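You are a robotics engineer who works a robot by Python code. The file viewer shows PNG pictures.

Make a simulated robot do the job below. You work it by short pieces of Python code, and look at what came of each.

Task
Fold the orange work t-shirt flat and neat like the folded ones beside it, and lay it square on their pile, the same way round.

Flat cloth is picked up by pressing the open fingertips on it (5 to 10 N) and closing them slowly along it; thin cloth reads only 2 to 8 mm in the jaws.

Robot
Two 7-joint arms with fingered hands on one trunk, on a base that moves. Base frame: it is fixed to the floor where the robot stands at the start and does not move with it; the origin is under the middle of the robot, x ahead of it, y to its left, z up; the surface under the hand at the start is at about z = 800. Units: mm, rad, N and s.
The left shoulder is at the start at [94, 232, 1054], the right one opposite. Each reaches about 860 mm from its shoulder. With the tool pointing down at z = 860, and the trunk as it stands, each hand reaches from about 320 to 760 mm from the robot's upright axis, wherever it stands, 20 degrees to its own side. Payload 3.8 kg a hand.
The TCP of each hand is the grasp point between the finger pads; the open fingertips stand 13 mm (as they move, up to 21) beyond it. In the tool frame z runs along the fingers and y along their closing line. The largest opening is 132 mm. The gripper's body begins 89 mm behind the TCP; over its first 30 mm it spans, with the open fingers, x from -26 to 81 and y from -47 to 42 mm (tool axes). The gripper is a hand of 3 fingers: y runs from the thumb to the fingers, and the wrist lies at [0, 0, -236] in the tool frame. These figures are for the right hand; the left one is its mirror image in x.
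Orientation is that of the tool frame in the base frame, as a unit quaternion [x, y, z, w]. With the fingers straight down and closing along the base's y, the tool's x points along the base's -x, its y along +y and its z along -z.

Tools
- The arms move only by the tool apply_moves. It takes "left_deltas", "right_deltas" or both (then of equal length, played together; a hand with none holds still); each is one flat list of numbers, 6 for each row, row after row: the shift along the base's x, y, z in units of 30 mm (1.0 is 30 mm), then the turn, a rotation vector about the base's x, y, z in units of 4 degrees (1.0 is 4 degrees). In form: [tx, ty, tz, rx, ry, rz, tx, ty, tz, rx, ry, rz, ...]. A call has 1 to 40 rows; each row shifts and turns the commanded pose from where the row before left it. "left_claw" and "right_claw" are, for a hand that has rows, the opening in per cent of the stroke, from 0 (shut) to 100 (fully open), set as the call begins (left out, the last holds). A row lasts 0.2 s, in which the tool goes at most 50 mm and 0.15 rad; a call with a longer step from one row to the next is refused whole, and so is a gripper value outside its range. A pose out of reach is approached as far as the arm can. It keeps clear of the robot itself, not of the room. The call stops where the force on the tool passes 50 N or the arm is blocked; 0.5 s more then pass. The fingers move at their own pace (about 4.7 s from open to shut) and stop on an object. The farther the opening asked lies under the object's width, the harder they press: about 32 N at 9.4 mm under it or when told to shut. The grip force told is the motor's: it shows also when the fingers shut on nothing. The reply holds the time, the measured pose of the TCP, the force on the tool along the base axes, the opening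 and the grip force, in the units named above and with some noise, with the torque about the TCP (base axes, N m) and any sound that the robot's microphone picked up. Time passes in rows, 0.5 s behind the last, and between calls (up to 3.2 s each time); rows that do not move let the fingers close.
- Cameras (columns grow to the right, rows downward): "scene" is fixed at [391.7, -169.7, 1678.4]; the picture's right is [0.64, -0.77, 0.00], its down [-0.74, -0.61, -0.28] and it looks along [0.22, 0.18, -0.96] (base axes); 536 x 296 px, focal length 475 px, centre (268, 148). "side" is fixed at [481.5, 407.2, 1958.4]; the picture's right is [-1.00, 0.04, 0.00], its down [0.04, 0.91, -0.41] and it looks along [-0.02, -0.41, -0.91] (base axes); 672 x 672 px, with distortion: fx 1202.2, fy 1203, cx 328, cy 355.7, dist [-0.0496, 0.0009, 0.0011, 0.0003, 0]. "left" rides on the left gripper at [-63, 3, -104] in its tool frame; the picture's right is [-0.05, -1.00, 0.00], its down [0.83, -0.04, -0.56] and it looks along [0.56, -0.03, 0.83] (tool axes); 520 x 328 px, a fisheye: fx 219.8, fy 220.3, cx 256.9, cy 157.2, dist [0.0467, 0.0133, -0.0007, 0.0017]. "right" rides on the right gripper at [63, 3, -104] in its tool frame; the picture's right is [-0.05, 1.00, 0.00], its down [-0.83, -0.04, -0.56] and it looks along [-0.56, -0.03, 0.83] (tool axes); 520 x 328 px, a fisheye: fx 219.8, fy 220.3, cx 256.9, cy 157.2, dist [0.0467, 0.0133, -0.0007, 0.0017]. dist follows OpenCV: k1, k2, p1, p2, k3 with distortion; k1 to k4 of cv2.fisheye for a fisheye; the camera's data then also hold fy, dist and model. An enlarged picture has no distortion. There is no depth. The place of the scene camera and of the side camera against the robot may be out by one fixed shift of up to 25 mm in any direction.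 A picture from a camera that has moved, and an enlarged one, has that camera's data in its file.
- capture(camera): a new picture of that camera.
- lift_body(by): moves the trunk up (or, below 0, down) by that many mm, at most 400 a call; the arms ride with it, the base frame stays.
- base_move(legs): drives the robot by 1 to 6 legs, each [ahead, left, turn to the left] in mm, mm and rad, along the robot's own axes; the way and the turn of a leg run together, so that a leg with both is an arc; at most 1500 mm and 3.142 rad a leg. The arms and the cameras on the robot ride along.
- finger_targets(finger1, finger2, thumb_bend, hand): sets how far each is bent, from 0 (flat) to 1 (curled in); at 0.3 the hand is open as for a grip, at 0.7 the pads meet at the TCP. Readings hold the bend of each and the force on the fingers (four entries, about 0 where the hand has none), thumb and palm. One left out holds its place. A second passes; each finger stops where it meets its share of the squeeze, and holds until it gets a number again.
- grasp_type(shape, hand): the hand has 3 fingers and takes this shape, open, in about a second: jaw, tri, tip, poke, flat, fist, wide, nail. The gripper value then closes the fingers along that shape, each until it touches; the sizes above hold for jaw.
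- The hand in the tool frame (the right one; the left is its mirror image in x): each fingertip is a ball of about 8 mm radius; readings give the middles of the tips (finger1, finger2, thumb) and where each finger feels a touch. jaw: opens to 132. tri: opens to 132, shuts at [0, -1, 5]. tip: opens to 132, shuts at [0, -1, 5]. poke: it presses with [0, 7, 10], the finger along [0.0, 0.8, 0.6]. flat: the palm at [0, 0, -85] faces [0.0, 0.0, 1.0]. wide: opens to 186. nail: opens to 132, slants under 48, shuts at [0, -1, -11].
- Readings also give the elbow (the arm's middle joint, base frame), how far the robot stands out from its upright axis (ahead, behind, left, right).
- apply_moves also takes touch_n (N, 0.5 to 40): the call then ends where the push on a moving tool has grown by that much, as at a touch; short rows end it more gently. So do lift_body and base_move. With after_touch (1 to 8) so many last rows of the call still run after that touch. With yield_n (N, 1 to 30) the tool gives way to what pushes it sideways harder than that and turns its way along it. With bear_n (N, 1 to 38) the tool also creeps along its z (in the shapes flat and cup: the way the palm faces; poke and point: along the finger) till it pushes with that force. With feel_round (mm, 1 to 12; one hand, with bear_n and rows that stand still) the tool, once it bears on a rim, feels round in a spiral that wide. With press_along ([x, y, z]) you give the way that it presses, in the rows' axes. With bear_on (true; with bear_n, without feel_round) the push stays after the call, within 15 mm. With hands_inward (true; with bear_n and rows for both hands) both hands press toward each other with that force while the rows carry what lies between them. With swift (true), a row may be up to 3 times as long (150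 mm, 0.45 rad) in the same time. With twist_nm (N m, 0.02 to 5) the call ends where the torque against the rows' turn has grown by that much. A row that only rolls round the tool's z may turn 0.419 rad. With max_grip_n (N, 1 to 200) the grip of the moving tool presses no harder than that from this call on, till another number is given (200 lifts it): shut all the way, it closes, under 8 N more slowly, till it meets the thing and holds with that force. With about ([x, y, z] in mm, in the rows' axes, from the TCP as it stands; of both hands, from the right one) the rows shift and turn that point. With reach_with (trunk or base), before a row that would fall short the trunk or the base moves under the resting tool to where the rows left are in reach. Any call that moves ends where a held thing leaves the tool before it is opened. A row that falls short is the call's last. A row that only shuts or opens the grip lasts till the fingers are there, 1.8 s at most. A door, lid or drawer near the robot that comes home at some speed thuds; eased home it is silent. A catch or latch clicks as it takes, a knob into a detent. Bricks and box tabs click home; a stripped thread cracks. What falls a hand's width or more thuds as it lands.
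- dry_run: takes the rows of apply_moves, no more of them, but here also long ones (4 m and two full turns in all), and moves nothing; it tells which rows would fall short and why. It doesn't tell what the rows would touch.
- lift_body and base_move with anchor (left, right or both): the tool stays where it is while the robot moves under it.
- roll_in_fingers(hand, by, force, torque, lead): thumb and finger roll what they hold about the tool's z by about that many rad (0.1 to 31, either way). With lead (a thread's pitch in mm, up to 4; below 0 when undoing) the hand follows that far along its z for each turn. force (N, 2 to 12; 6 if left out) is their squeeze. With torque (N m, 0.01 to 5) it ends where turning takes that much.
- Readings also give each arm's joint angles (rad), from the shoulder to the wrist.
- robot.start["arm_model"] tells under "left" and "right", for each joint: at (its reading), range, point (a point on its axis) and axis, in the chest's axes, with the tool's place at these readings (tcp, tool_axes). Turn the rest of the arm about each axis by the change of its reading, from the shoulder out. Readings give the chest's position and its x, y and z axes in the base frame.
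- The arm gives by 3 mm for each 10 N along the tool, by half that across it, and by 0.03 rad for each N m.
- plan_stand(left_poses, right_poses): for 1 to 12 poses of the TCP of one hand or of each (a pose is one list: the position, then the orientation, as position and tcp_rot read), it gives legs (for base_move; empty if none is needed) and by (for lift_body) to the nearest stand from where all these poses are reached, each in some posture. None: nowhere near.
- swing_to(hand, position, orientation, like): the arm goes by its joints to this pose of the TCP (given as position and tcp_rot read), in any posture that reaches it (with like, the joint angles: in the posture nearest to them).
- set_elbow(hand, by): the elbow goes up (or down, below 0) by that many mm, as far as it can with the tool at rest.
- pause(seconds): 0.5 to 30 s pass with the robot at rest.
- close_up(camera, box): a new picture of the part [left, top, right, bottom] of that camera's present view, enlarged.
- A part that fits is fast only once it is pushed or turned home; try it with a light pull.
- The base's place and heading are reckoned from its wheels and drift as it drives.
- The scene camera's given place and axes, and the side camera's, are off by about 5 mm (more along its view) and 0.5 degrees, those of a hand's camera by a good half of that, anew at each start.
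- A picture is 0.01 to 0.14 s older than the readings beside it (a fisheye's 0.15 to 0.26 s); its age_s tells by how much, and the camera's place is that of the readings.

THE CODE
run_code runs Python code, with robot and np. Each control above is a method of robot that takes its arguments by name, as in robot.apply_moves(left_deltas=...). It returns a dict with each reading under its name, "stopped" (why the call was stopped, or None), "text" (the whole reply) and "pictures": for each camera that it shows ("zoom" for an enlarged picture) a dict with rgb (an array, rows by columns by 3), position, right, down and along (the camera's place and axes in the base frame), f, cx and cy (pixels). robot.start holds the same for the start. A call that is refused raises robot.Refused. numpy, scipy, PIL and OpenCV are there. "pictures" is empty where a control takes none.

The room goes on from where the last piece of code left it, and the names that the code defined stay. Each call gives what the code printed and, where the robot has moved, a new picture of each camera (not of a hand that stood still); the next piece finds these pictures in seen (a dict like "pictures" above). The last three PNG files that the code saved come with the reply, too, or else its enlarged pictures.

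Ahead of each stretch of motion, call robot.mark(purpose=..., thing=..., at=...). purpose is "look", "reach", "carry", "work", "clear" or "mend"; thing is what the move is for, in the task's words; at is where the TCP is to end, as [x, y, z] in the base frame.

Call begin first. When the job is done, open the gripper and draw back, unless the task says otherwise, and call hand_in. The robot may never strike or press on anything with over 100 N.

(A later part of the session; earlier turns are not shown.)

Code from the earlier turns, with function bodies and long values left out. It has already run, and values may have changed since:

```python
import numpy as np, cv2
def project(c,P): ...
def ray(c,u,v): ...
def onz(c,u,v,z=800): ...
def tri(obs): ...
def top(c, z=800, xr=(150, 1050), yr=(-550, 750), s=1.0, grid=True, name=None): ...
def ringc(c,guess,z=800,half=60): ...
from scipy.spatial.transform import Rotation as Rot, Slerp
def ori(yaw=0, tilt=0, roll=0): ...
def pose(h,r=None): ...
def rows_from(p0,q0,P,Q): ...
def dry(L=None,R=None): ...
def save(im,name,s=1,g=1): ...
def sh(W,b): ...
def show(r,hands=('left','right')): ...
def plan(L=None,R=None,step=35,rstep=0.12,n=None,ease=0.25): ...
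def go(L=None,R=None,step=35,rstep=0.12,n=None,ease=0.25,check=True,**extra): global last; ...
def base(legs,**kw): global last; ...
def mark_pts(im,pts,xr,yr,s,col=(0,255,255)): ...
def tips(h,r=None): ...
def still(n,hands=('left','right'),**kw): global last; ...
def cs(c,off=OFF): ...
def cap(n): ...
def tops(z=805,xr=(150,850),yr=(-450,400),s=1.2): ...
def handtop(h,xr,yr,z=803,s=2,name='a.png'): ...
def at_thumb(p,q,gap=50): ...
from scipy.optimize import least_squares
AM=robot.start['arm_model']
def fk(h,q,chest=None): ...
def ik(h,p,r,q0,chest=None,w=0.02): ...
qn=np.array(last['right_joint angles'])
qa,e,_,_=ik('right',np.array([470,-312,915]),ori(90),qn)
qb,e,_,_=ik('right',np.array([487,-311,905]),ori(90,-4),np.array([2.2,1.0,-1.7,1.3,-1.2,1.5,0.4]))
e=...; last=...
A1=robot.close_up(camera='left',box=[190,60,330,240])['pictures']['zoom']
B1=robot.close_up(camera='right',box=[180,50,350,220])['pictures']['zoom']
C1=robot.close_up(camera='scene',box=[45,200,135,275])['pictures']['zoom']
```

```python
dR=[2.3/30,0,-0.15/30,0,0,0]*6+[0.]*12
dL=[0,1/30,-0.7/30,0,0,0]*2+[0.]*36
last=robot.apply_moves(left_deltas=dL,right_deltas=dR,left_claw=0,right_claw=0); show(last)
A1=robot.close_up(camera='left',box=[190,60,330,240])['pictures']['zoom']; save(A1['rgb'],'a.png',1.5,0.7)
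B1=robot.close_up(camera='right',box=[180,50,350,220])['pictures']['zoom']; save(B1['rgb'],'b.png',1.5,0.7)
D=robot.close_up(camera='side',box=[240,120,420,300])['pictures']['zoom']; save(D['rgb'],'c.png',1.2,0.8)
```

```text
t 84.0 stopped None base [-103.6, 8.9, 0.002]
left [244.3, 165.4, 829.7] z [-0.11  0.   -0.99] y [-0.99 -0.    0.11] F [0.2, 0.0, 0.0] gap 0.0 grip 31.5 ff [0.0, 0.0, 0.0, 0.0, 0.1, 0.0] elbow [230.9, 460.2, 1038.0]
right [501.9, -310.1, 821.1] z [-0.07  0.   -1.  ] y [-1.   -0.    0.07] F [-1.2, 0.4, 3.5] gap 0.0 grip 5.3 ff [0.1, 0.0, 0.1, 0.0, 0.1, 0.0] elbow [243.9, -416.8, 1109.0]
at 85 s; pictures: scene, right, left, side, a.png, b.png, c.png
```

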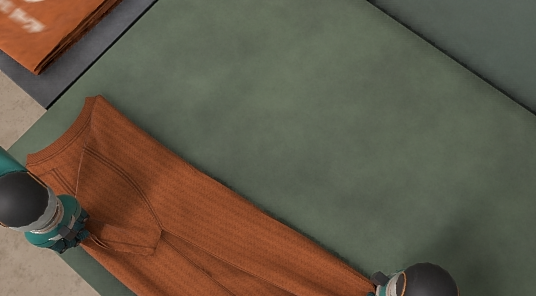

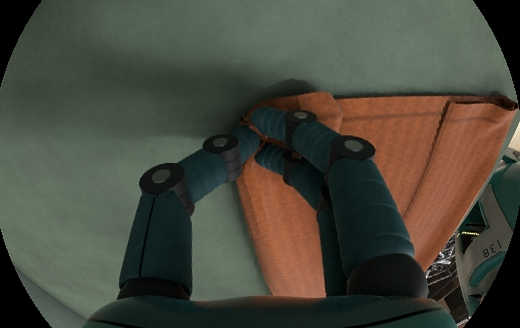

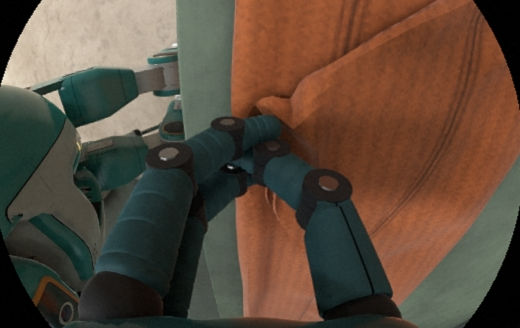

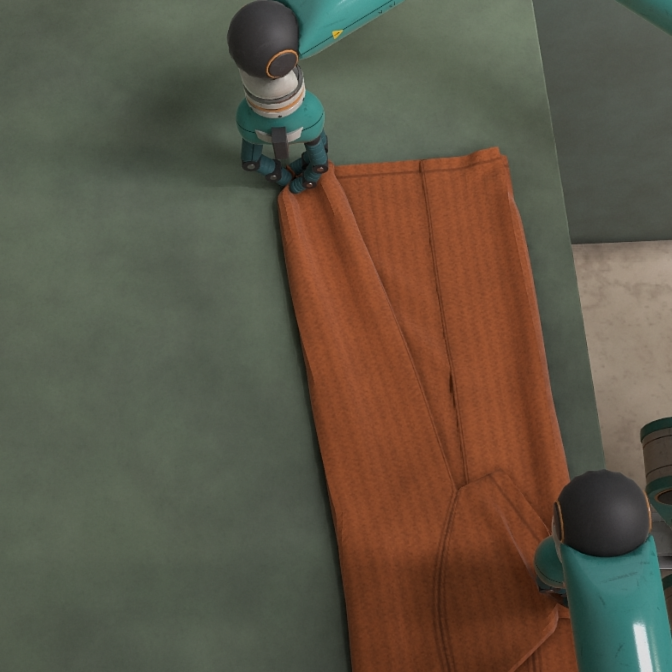

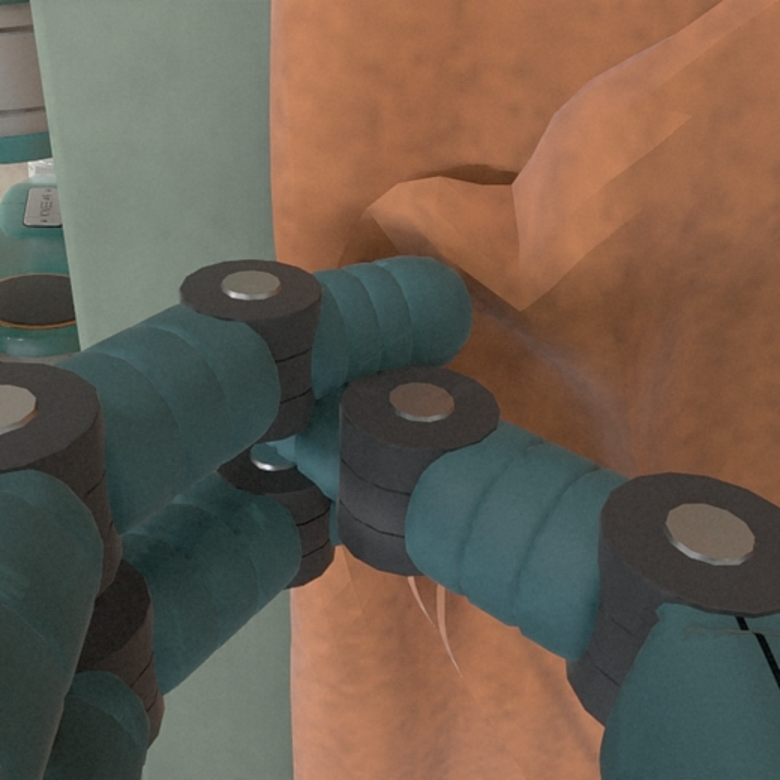

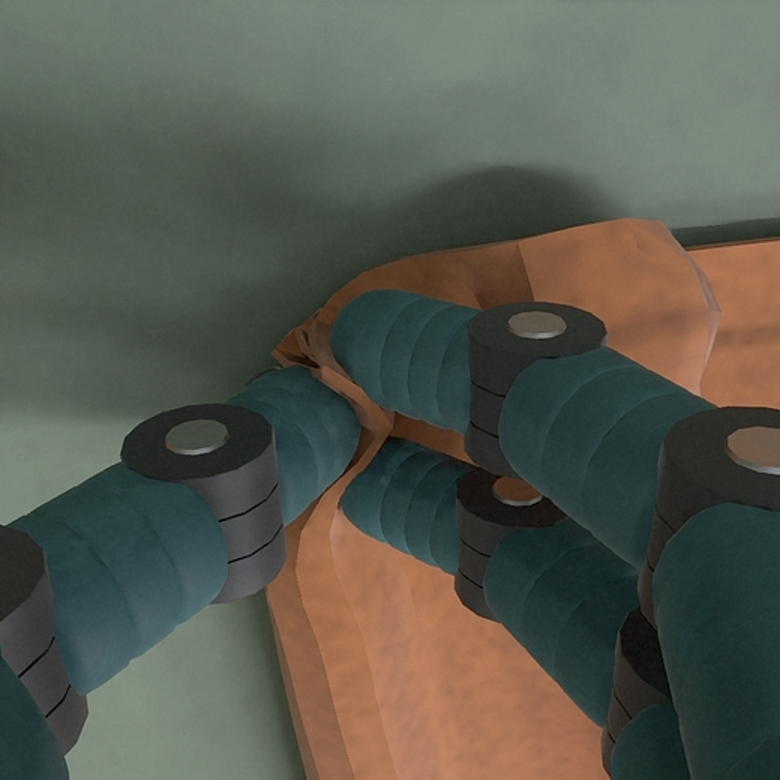

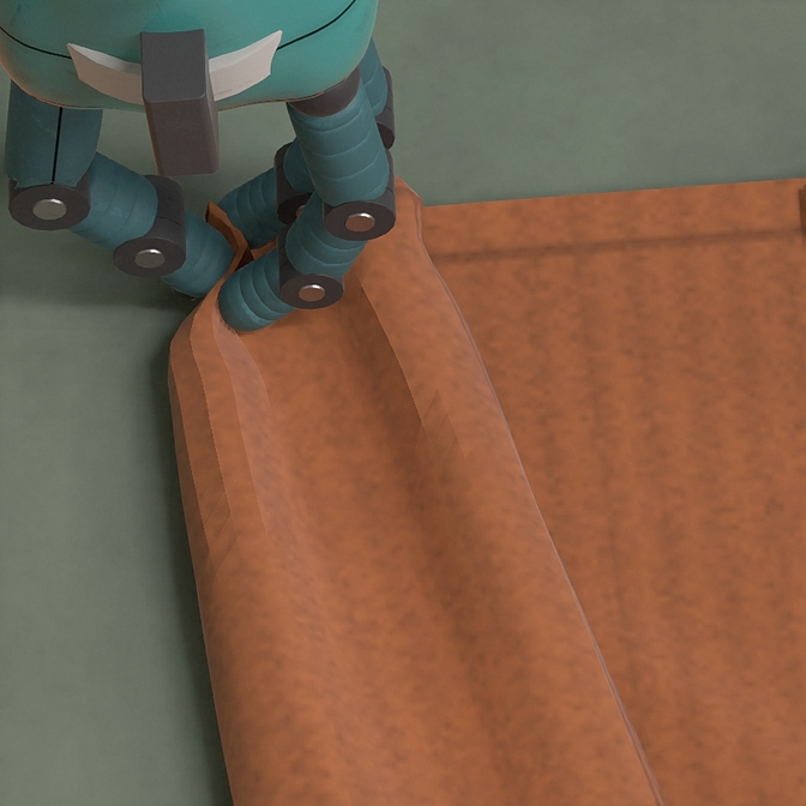

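```python
go(L=[((247,164,850),ori(84,-6)),((266,152,862),ori(8,-3))],step=12,rstep=0.14,left_claw=40,ease=0.12)
A1=robot.close_up(camera='left',box=[150,30,370,250])['pictures']['zoom']; save(A1['rgb'],'a.png',1.7,0.7)
handtop('left',(200,380),(40,260),z=820,s=4,name='b.png')
C1=robot.close_up(camera='scene',box=[35,180,175,280])['pictures']['zoom']; save(C1['rgb'],'c.png',1.8,0.8)
print(last['left_joint angles'])
```

```text
t 90.2 stopped None base [-103.6, 8.9, 0.002]
left [265.8, 151.7, 861.9] z [-0.05 -0.   -1.  ] y [-0.14  0.99  0.01] F [-0.3, 0.2, -0.4] gap 52.5 grip 0.1 ff [0.0, 0.1, 0.0, 0.0, 0.0, 0.0] elbow [244.8, 442.8, 1039.0]
right [502.3, -310.6, 820.2] z [-0.07  0.   -1.  ] y [-1.    0.    0.07] F [-0.3, 0.7, 3.0] gap 0.0 grip 32.4 ff [0.0, 0.1, 0.1, 0.1, 0.0, 0.0] elbow [243.9, -416.8, 1109.0]
[1.765, 1.155, -0.915, 2.297, -1.381, 1.754, 0.133]
at 91 s; pictures: scene, left, side, a.png, b.png, c.png
```

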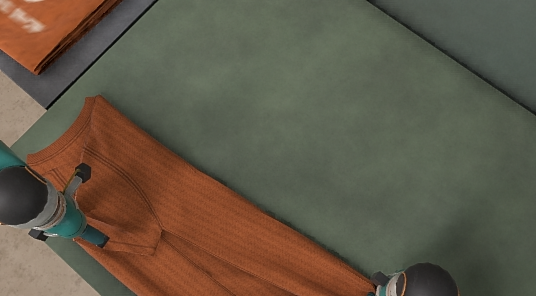

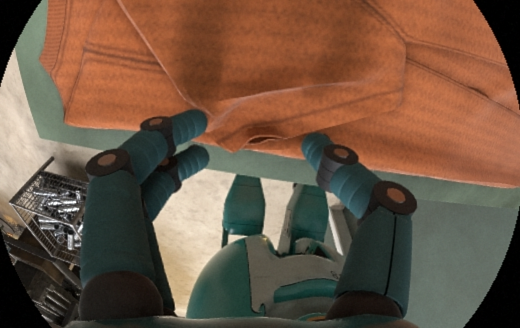

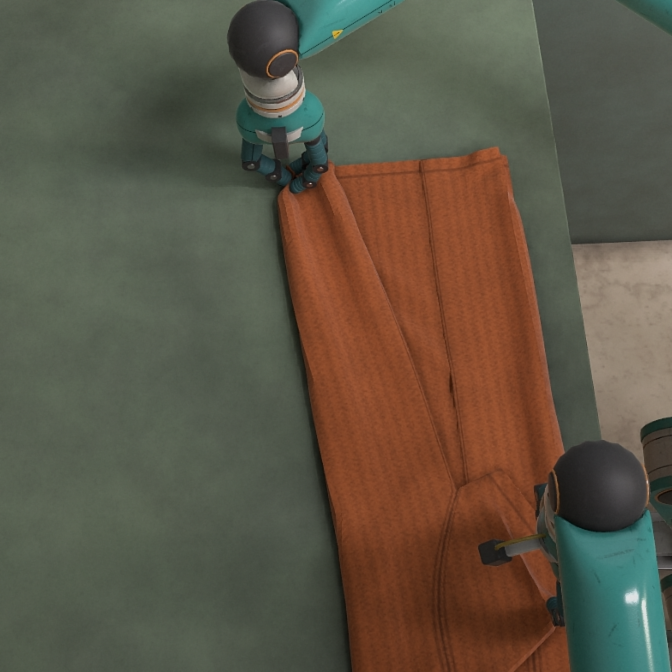

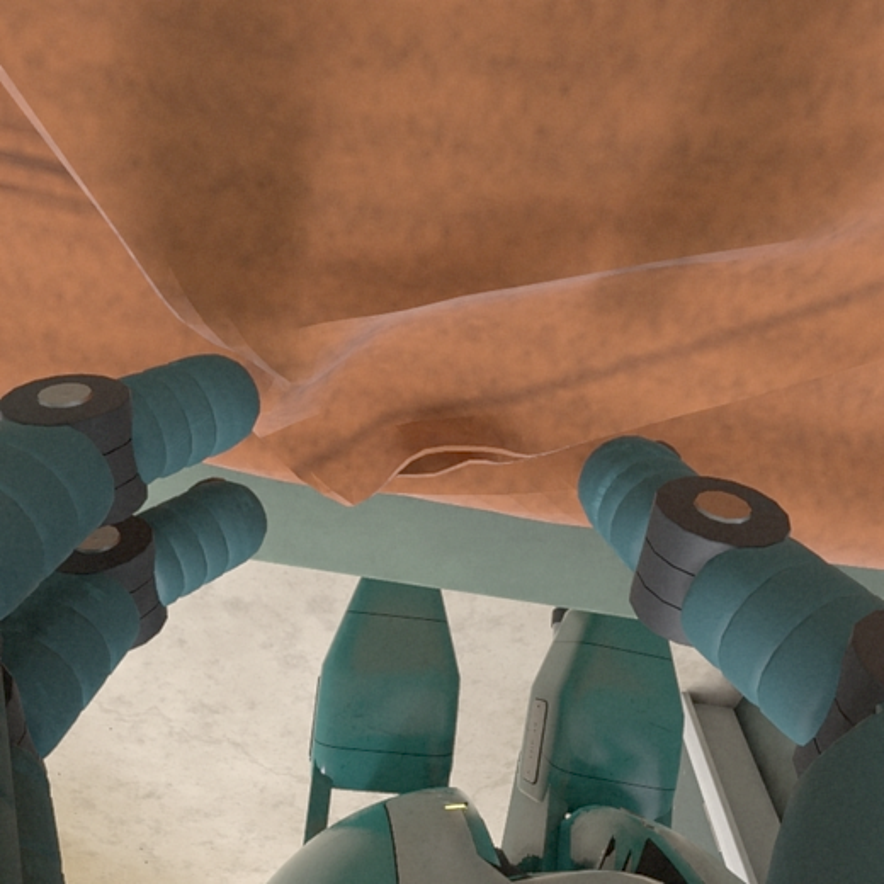

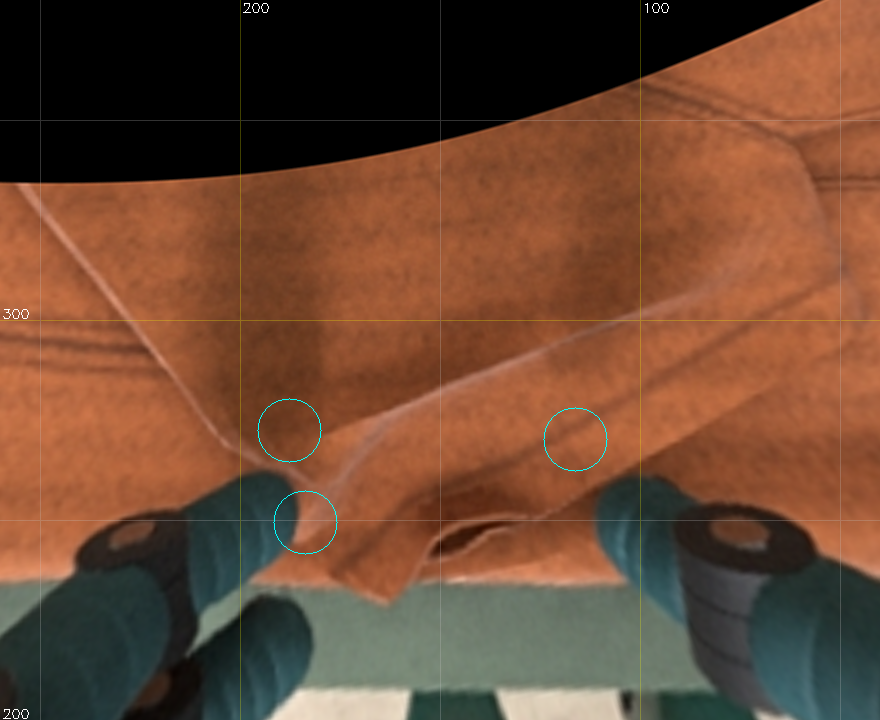

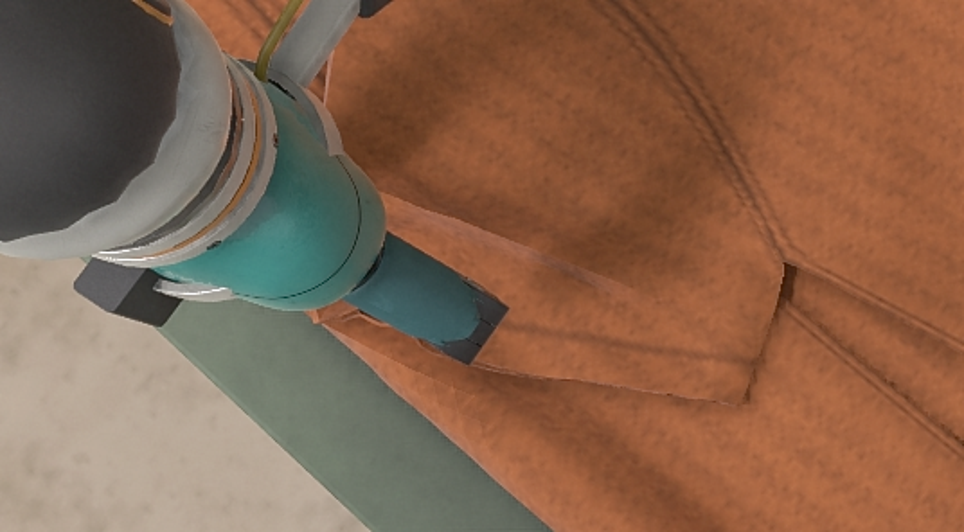

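```python
go(L=[((272,154,840),ori(14,0)),((272,154,824),ori(14,0))],step=14)
still(5,hands=('left',),bear_n=2)
print(last['left_torque'],last['left_mean force'])
```

```text
t 92.5 stopped None base [-103.6, 8.9, 0.002]
left [272.4, 153.7, 824.0] z [ 0.   -0.01 -1.  ] y [-0.24  0.97 -0.01] F [-0.1, -0.2, 0.2] gap 52.5 grip 0.0 ff [0.0, 0.0, 0.0, 0.1, 0.1, 0.0] elbow [238.9, 450.1, 1020.0]
right [502.3, -310.5, 820.2] z [-0.07  0.   -1.  ] y [-1.    0.    0.07] F [0.0, 0.6, 2.9] gap 0.0 grip 32.4 ff [0.0, 0.1, 0.0, 0.0, 0.1, 0.1] elbow [243.9, -416.8, 1109.0]
t 93.8 stopped None base [-103.6, 8.9, 0.002]
left [271.9, 154.3, 821.4] z [ 0.   -0.01 -1.  ] y [-0.24  0.97 -0.01] F [0.0, -0.4, 1.0] gap 52.5 grip 0.0 ff [0.1, 0.0, 0.0, 0.0, 0.0, 0.1] elbow [238.2, 450.1, 1018.9]
[0.03, -0.04, 0.0] [-0.09, -0.36, 0.38]
at 94 s; pictures: scene, left, side
```

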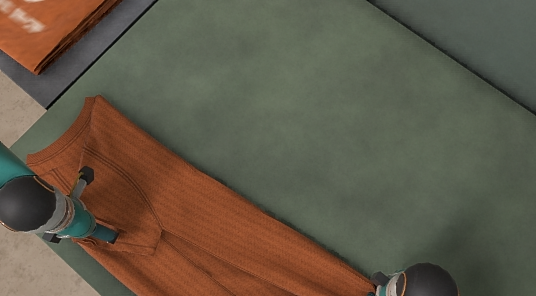

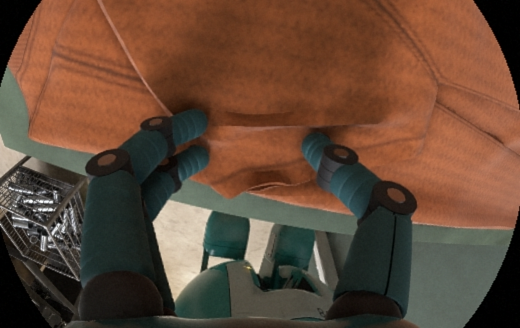

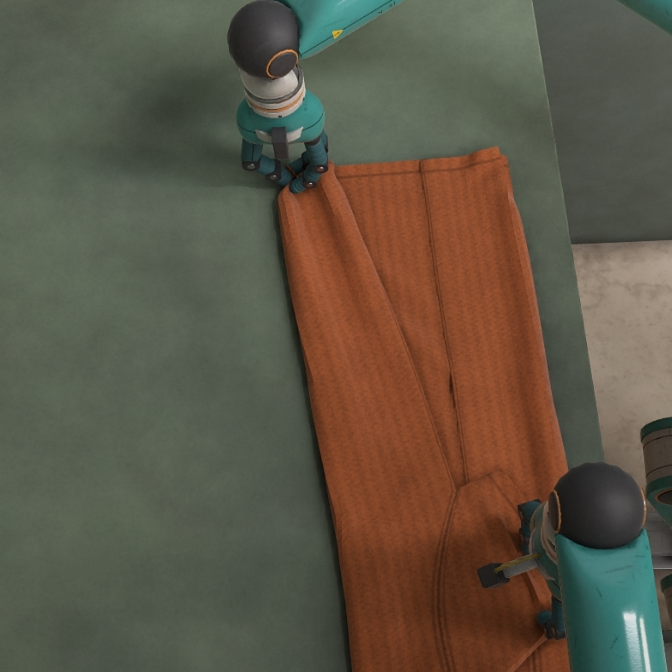

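```python
last=robot.apply_moves(left_deltas=[0,0,0.12/30,0,0,0]*10+[0.]*12,left_claw=0); show(last)
A1=robot.close_up(camera='left',box=[150,30,370,250])['pictures']['zoom']; save(A1['rgb'],'a.png',1.7,0.7)
C1=robot.close_up(camera='scene',box=[25,180,165,280])['pictures']['zoom']; save(C1['rgb'],'c.png',1.8,0.8)
```

```text
t 100.5 stopped None base [-103.6, 8.9, 0.002]
left [272.2, 153.8, 822.1] z [ 0.   -0.01 -1.  ] y [-0.24  0.97 -0.01] F [0.1, -0.2, 1.3] gap 0.0 grip 32.4 ff [0.0, 0.0, 0.1, 0.0, 0.0, 0.1] elbow [239.0, 449.9, 1019.0]
right [502.2, -310.5, 820.3] z [-0.07  0.   -1.  ] y [-1.   -0.    0.07] F [-0.4, 0.9, 2.5] gap 0.0 grip 31.7 ff [0.1, 0.0, 0.0, 0.1, 0.0, 0.1] elbow [243.9, -416.8, 1109.0]
at 101 s; pictures: scene, left, side, a.png, c.png
```

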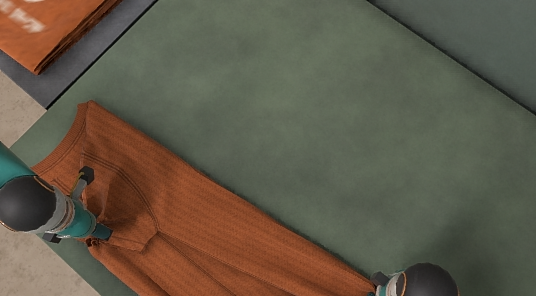

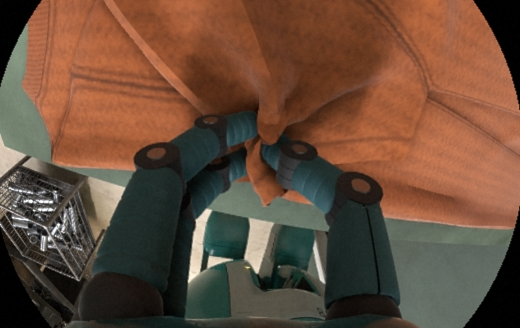

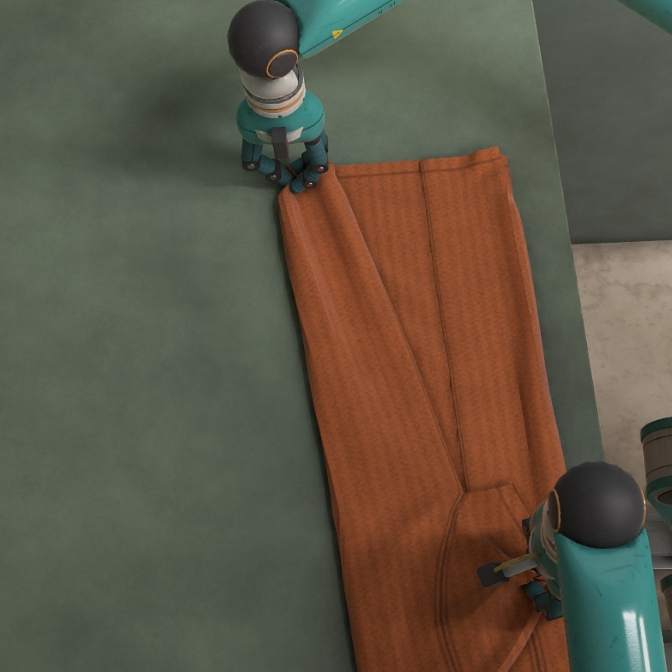

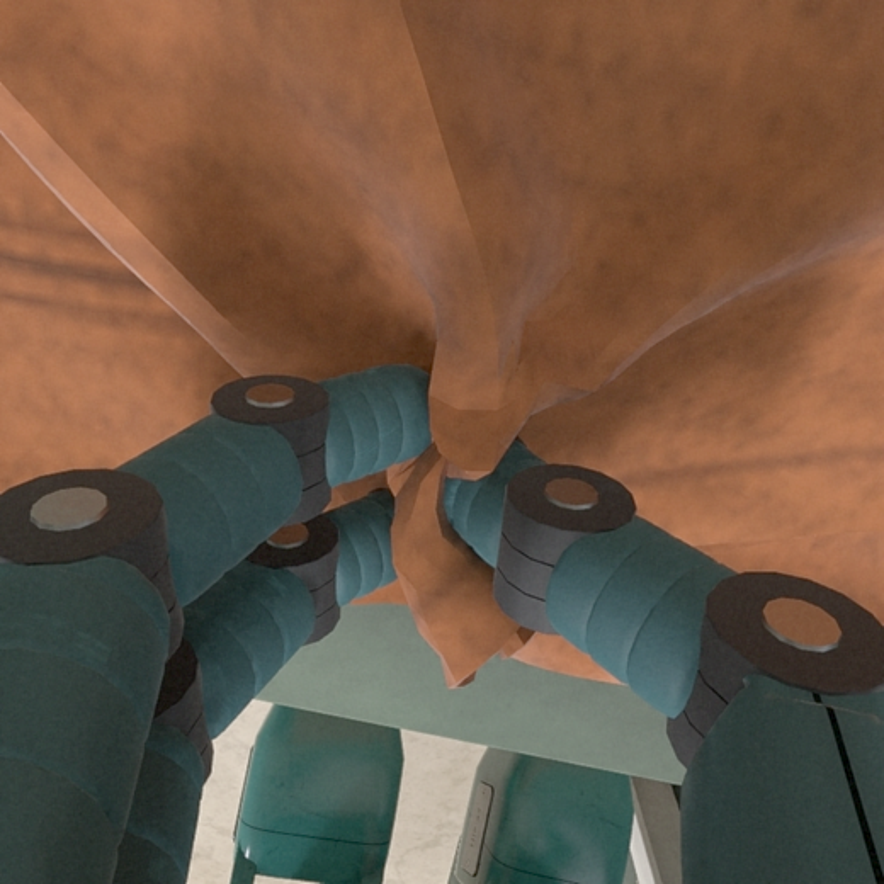

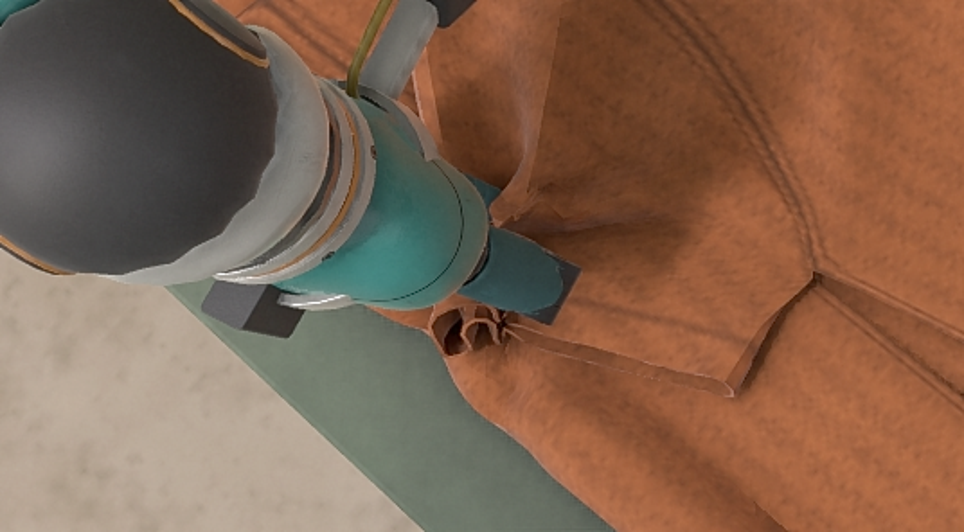

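```python
go(L=[((276,155,850),ori(14,0)),((290,157,880),ori(12,0))],step=14)
A1=robot.close_up(camera='left',box=[150,30,370,250])['pictures']['zoom']; save(A1['rgb'],'a.png',1.7,0.7)
C1=robot.close_up(camera='scene',box=[5,140,205,290])['pictures']['zoom']; save(C1['rgb'],'c.png',1.8,0.8)
```

```text
t 102.2 stopped None base [-103.6, 8.9, 0.002]
left [290.1, 156.9, 879.6] z [ 0.  0. -1.] y [-0.21  0.98  0.  ] F [0.2, -0.5, -0.8] gap 0.0 grip 31.8 ff [0.0, 0.0, 0.0, 0.1, 0.1, 0.0] elbow [243.9, 443.9, 1048.2]
right [502.2, -310.5, 820.3] z [-0.07  0.   -1.  ] y [-1.   -0.    0.07] F [-0.4, 0.6, 2.7] gap 0.0 grip 32.8 ff [0.1, 0.1, 0.0, 0.1, 0.0, 0.1] elbow [243.9, -416.8, 1109.0]
at 102 s; pictures: scene, left, side, a.png, c.png
```

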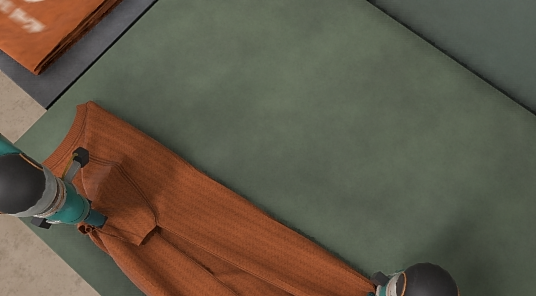

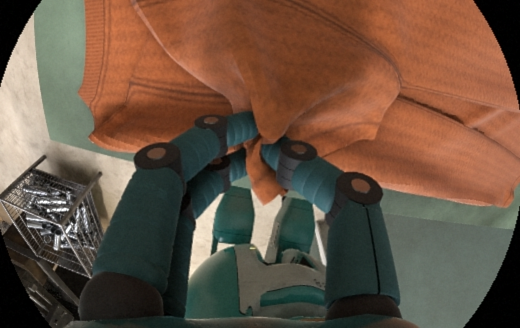

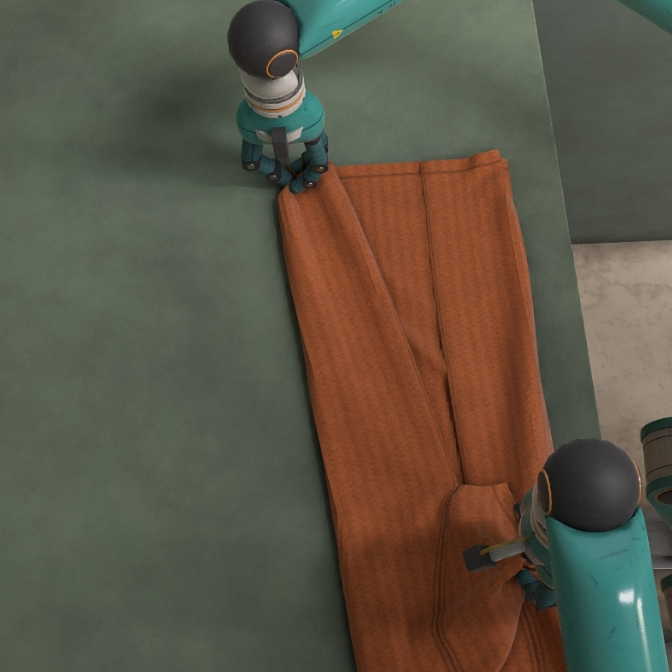

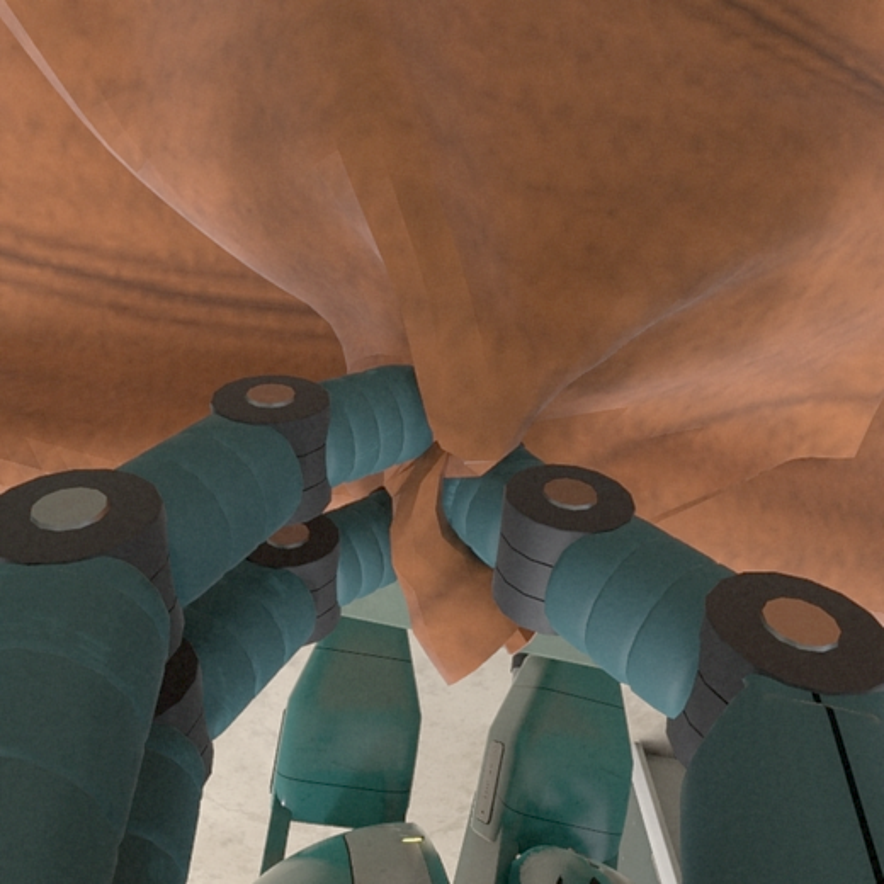

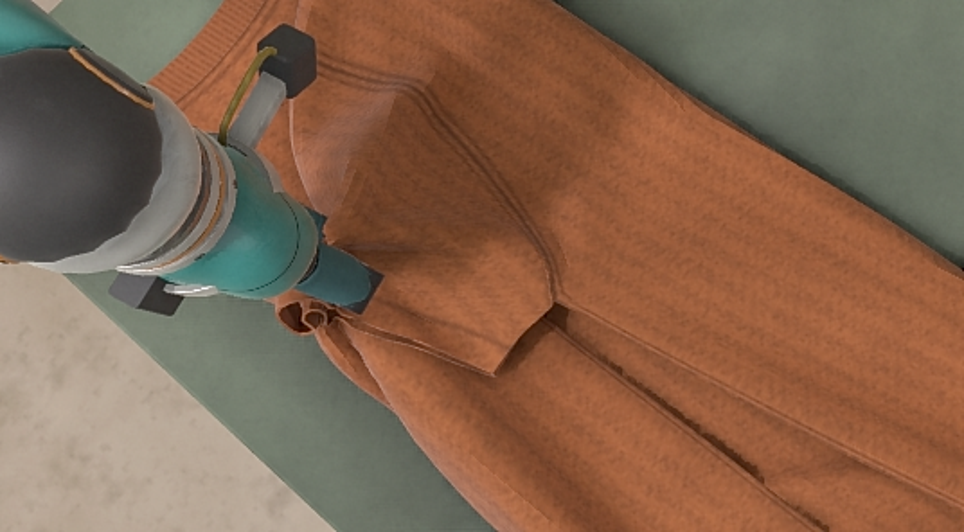

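```python
go(L=[((276,155,850),ori(14,0)),((272,154,821),ori(14,0))],step=16)
last=robot.apply_moves(left_deltas=[0.]*66,left_claw=46); show(last)
A1=robot.close_up(camera='left',box=[100,10,420,270])['pictures']['zoom']; save(A1['rgb'],'a.png',1.7,0.7)
C1=robot.close_up(camera='scene',box=[5,90,245,295])['pictures']['zoom']; save(C1['rgb'],'c.png',1.8,0.8)
```

```text
t 103.9 stopped None base [-103.6, 8.9, 0.002]
left [272.2, 153.9, 822.0] z [ 0.  0. -1.] y [-0.24  0.97  0.  ] F [0.0, -0.3, 2.8] gap 0.0 grip 32.5 ff [0.0, 0.1, 0.0, 0.0, 0.0, 0.0] elbow [240.1, 448.0, 1016.0]
right [502.2, -310.5, 820.3] z [-0.07  0.   -1.  ] y [-1.    0.    0.07] F [-0.2, 0.8, 2.4] gap 0.0 grip 31.7 ff [0.1, 0.0, 0.0, 0.1, 0.0, 0.1] elbow [243.9, -416.8, 1109.0]
t 106.9 stopped None base [-103.6, 8.9, 0.002]
left [271.9, 154.1, 821.4] z [ 0.  0. -1.] y [-0.24  0.97  0.  ] F [0.0, 0.1, 0.5] gap 40.6 grip 0.3 ff [0.1, 0.0, 0.0, 0.0, 0.1, 0.0] elbow [240.1, 448.0, 1016.0]
right [502.2, -310.5, 820.3] z [-0.07  0.   -1.  ] y [-1.    0.    0.07] F [-0.5, 0.7, 2.6] gap 0.0 grip 32.2 ff [0.0, 0.0, 0.1, 0.0, 0.1, 0.0] elbow [243.9, -416.8, 1109.0]
at 107 s; pictures: scene, left, side, a.png, c.png
```

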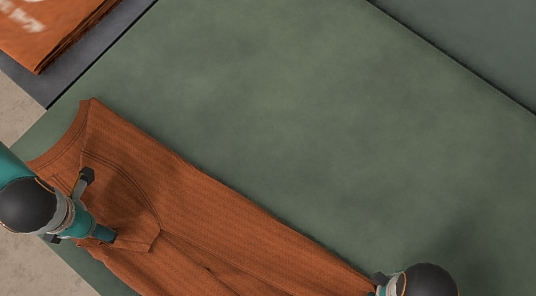

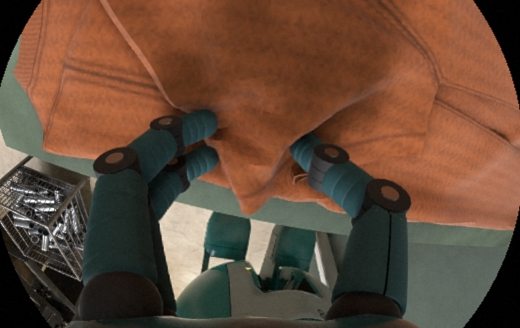

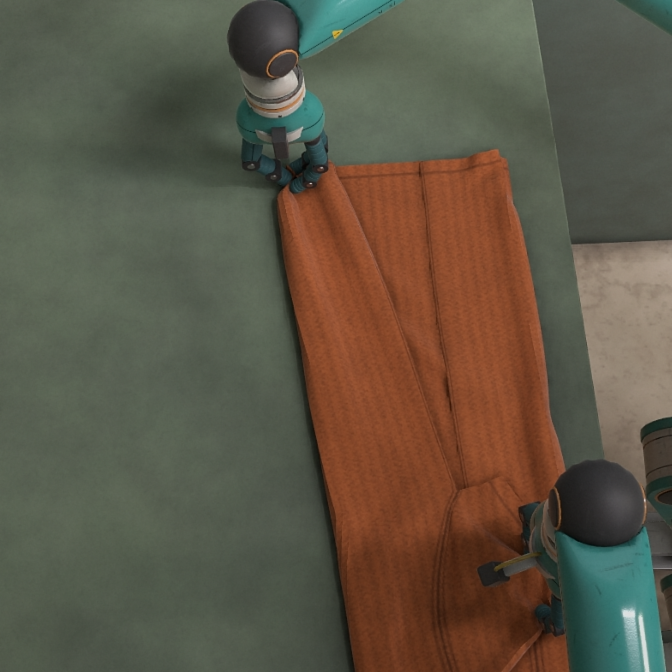

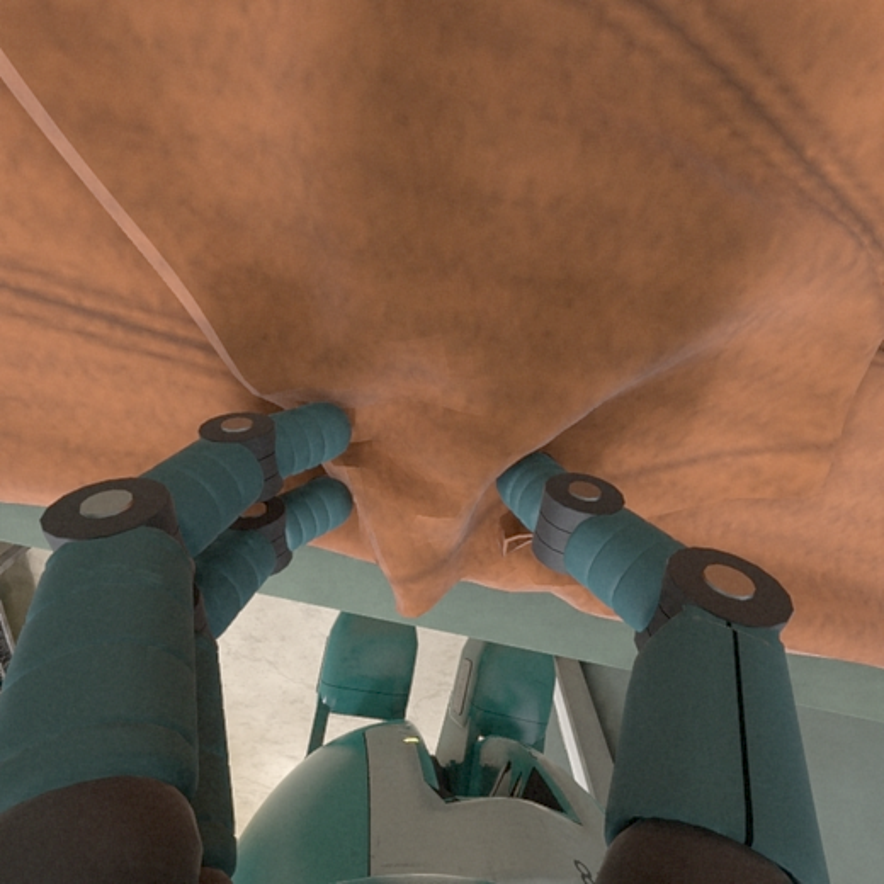

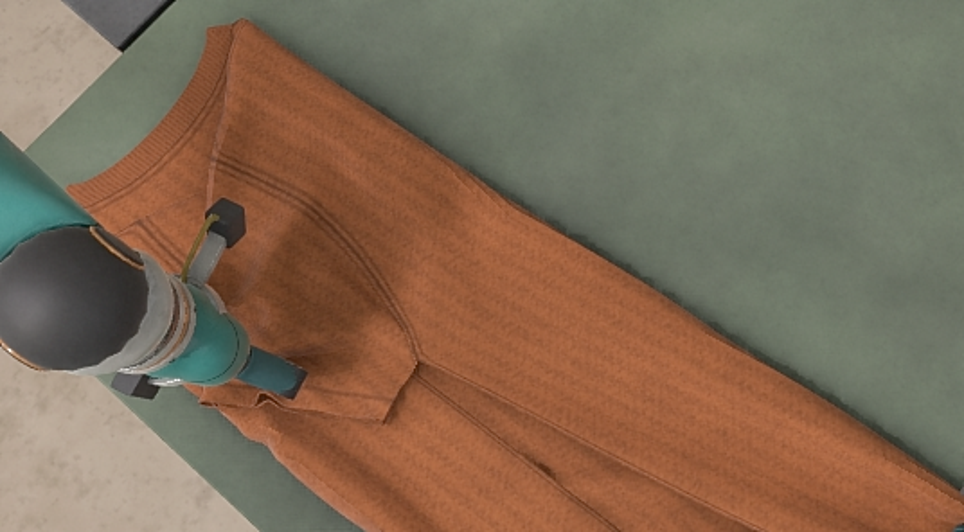

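```python
r=robot.capture(camera='left'); print({k:v for k,v in r.items() if k!='pictures' and ('left' in k or k=='text')})
A1=robot.close_up(camera='left',box=[180,70,350,240])['pictures']['zoom']; save(A1['rgb'],'a.png',1.7,0.7)
C1=robot.close_up(camera='scene',box=[50,205,140,275])['pictures']['zoom']; save(C1['rgb'],'b.png',1.8,0.8)
D=robot.close_up(camera='side',box=[440,500,610,670])['pictures']['zoom']; save(D['rgb'],'c.png',1.2,0.8)
```

```text
{'text': 'taken'}
at 107 s; pictures: a.png, b.png, c.png
```

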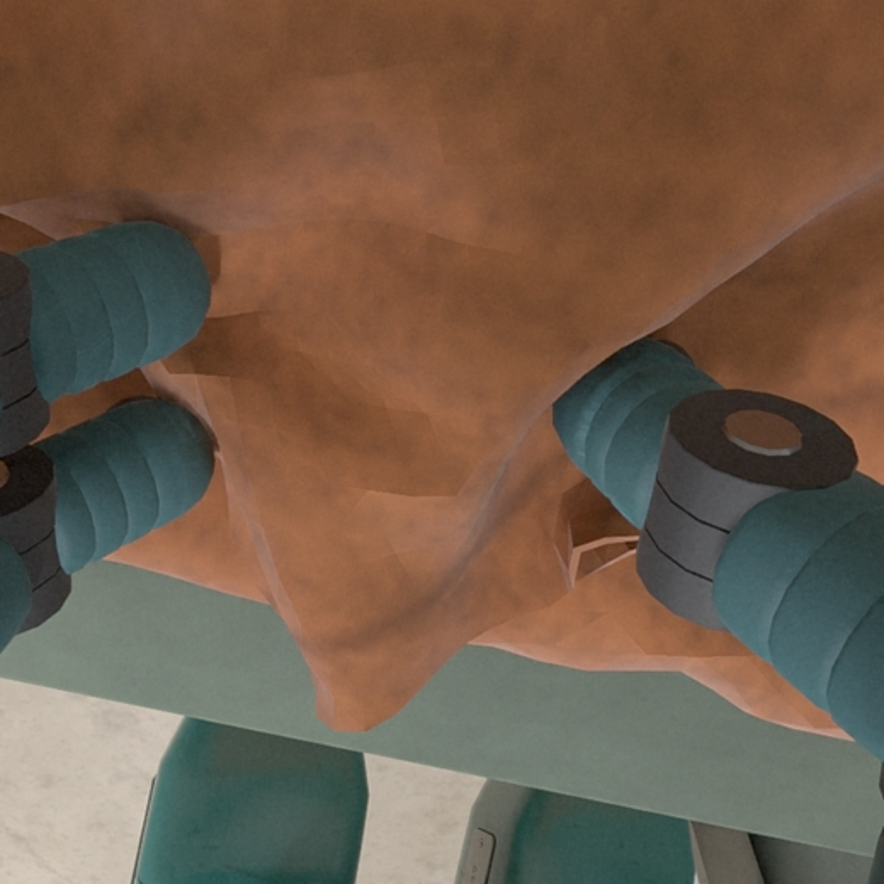

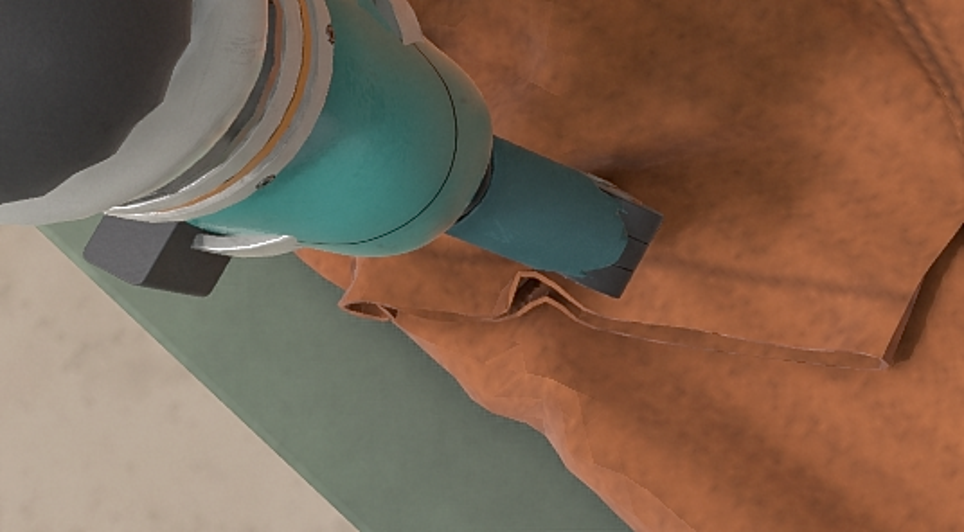

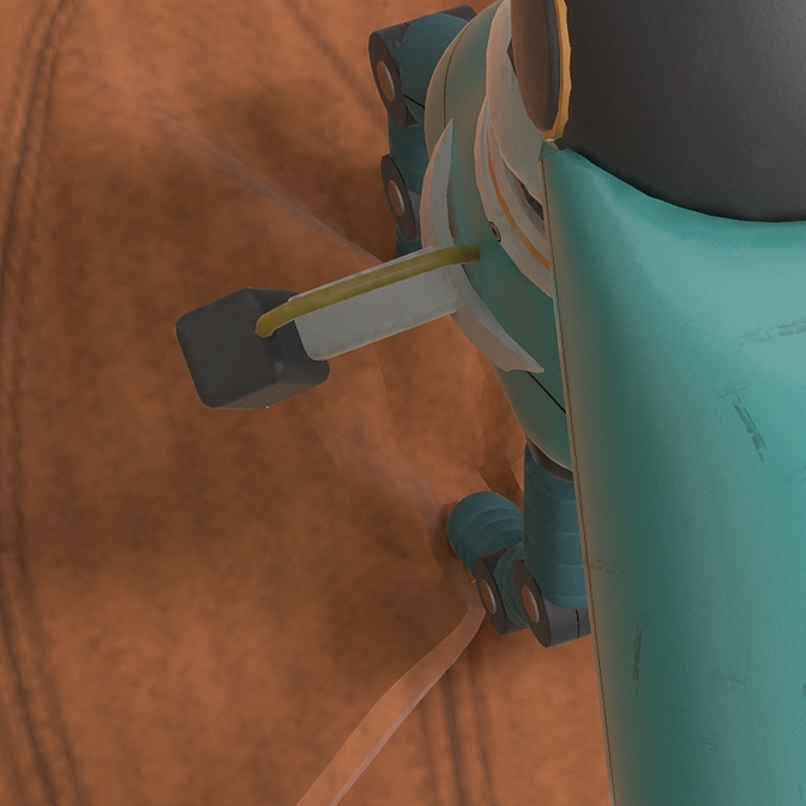

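```python
last=robot.apply_moves(left_deltas=[0,0,-0.5/30,0,0,0]+[0.]*30,left_claw=54); show(last); print(last['left_fingertips'],last['left_bend'])
A1=robot.close_up(camera='left',box=[100,10,420,270])['pictures']['zoom']; save(A1['rgb'],'a.png',1.7,0.7)
top(cs(cap('scene')),z=810,xr=(150,650),yr=(-400,400),s=1.6,name='b.png')
```

```text
t 109.2 stopped None base [-103.6, 8.9, 0.002]
left [271.7, 154.1, 820.7] z [ 0.  0. -1.] y [-0.24  0.97  0.  ] F [0.1, 0.1, 0.7] gap 57.9 grip 1.2 ff [0.1, 0.1, 0.0, 0.1, 0.0, 0.0] elbow [240.1, 448.0, 1016.0]
right [502.2, -310.5, 820.3] z [-0.07  0.   -1.  ] y [-1.    0.    0.07] F [-0.4, 0.7, 2.6] gap 0.0 grip 32.3 ff [0.1, 0.0, 0.1, 0.0, 0.1, 0.1] elbow [243.9, -416.8, 1109.0]
[[-12.5, 39.0, 4.6], [12.3, 34.6, 5.9], [0.2, -36.7, 3.8]] [0.51, 0.53, 0.53]
at 110 s; pictures: scene, left, side, a.png, b.png
```

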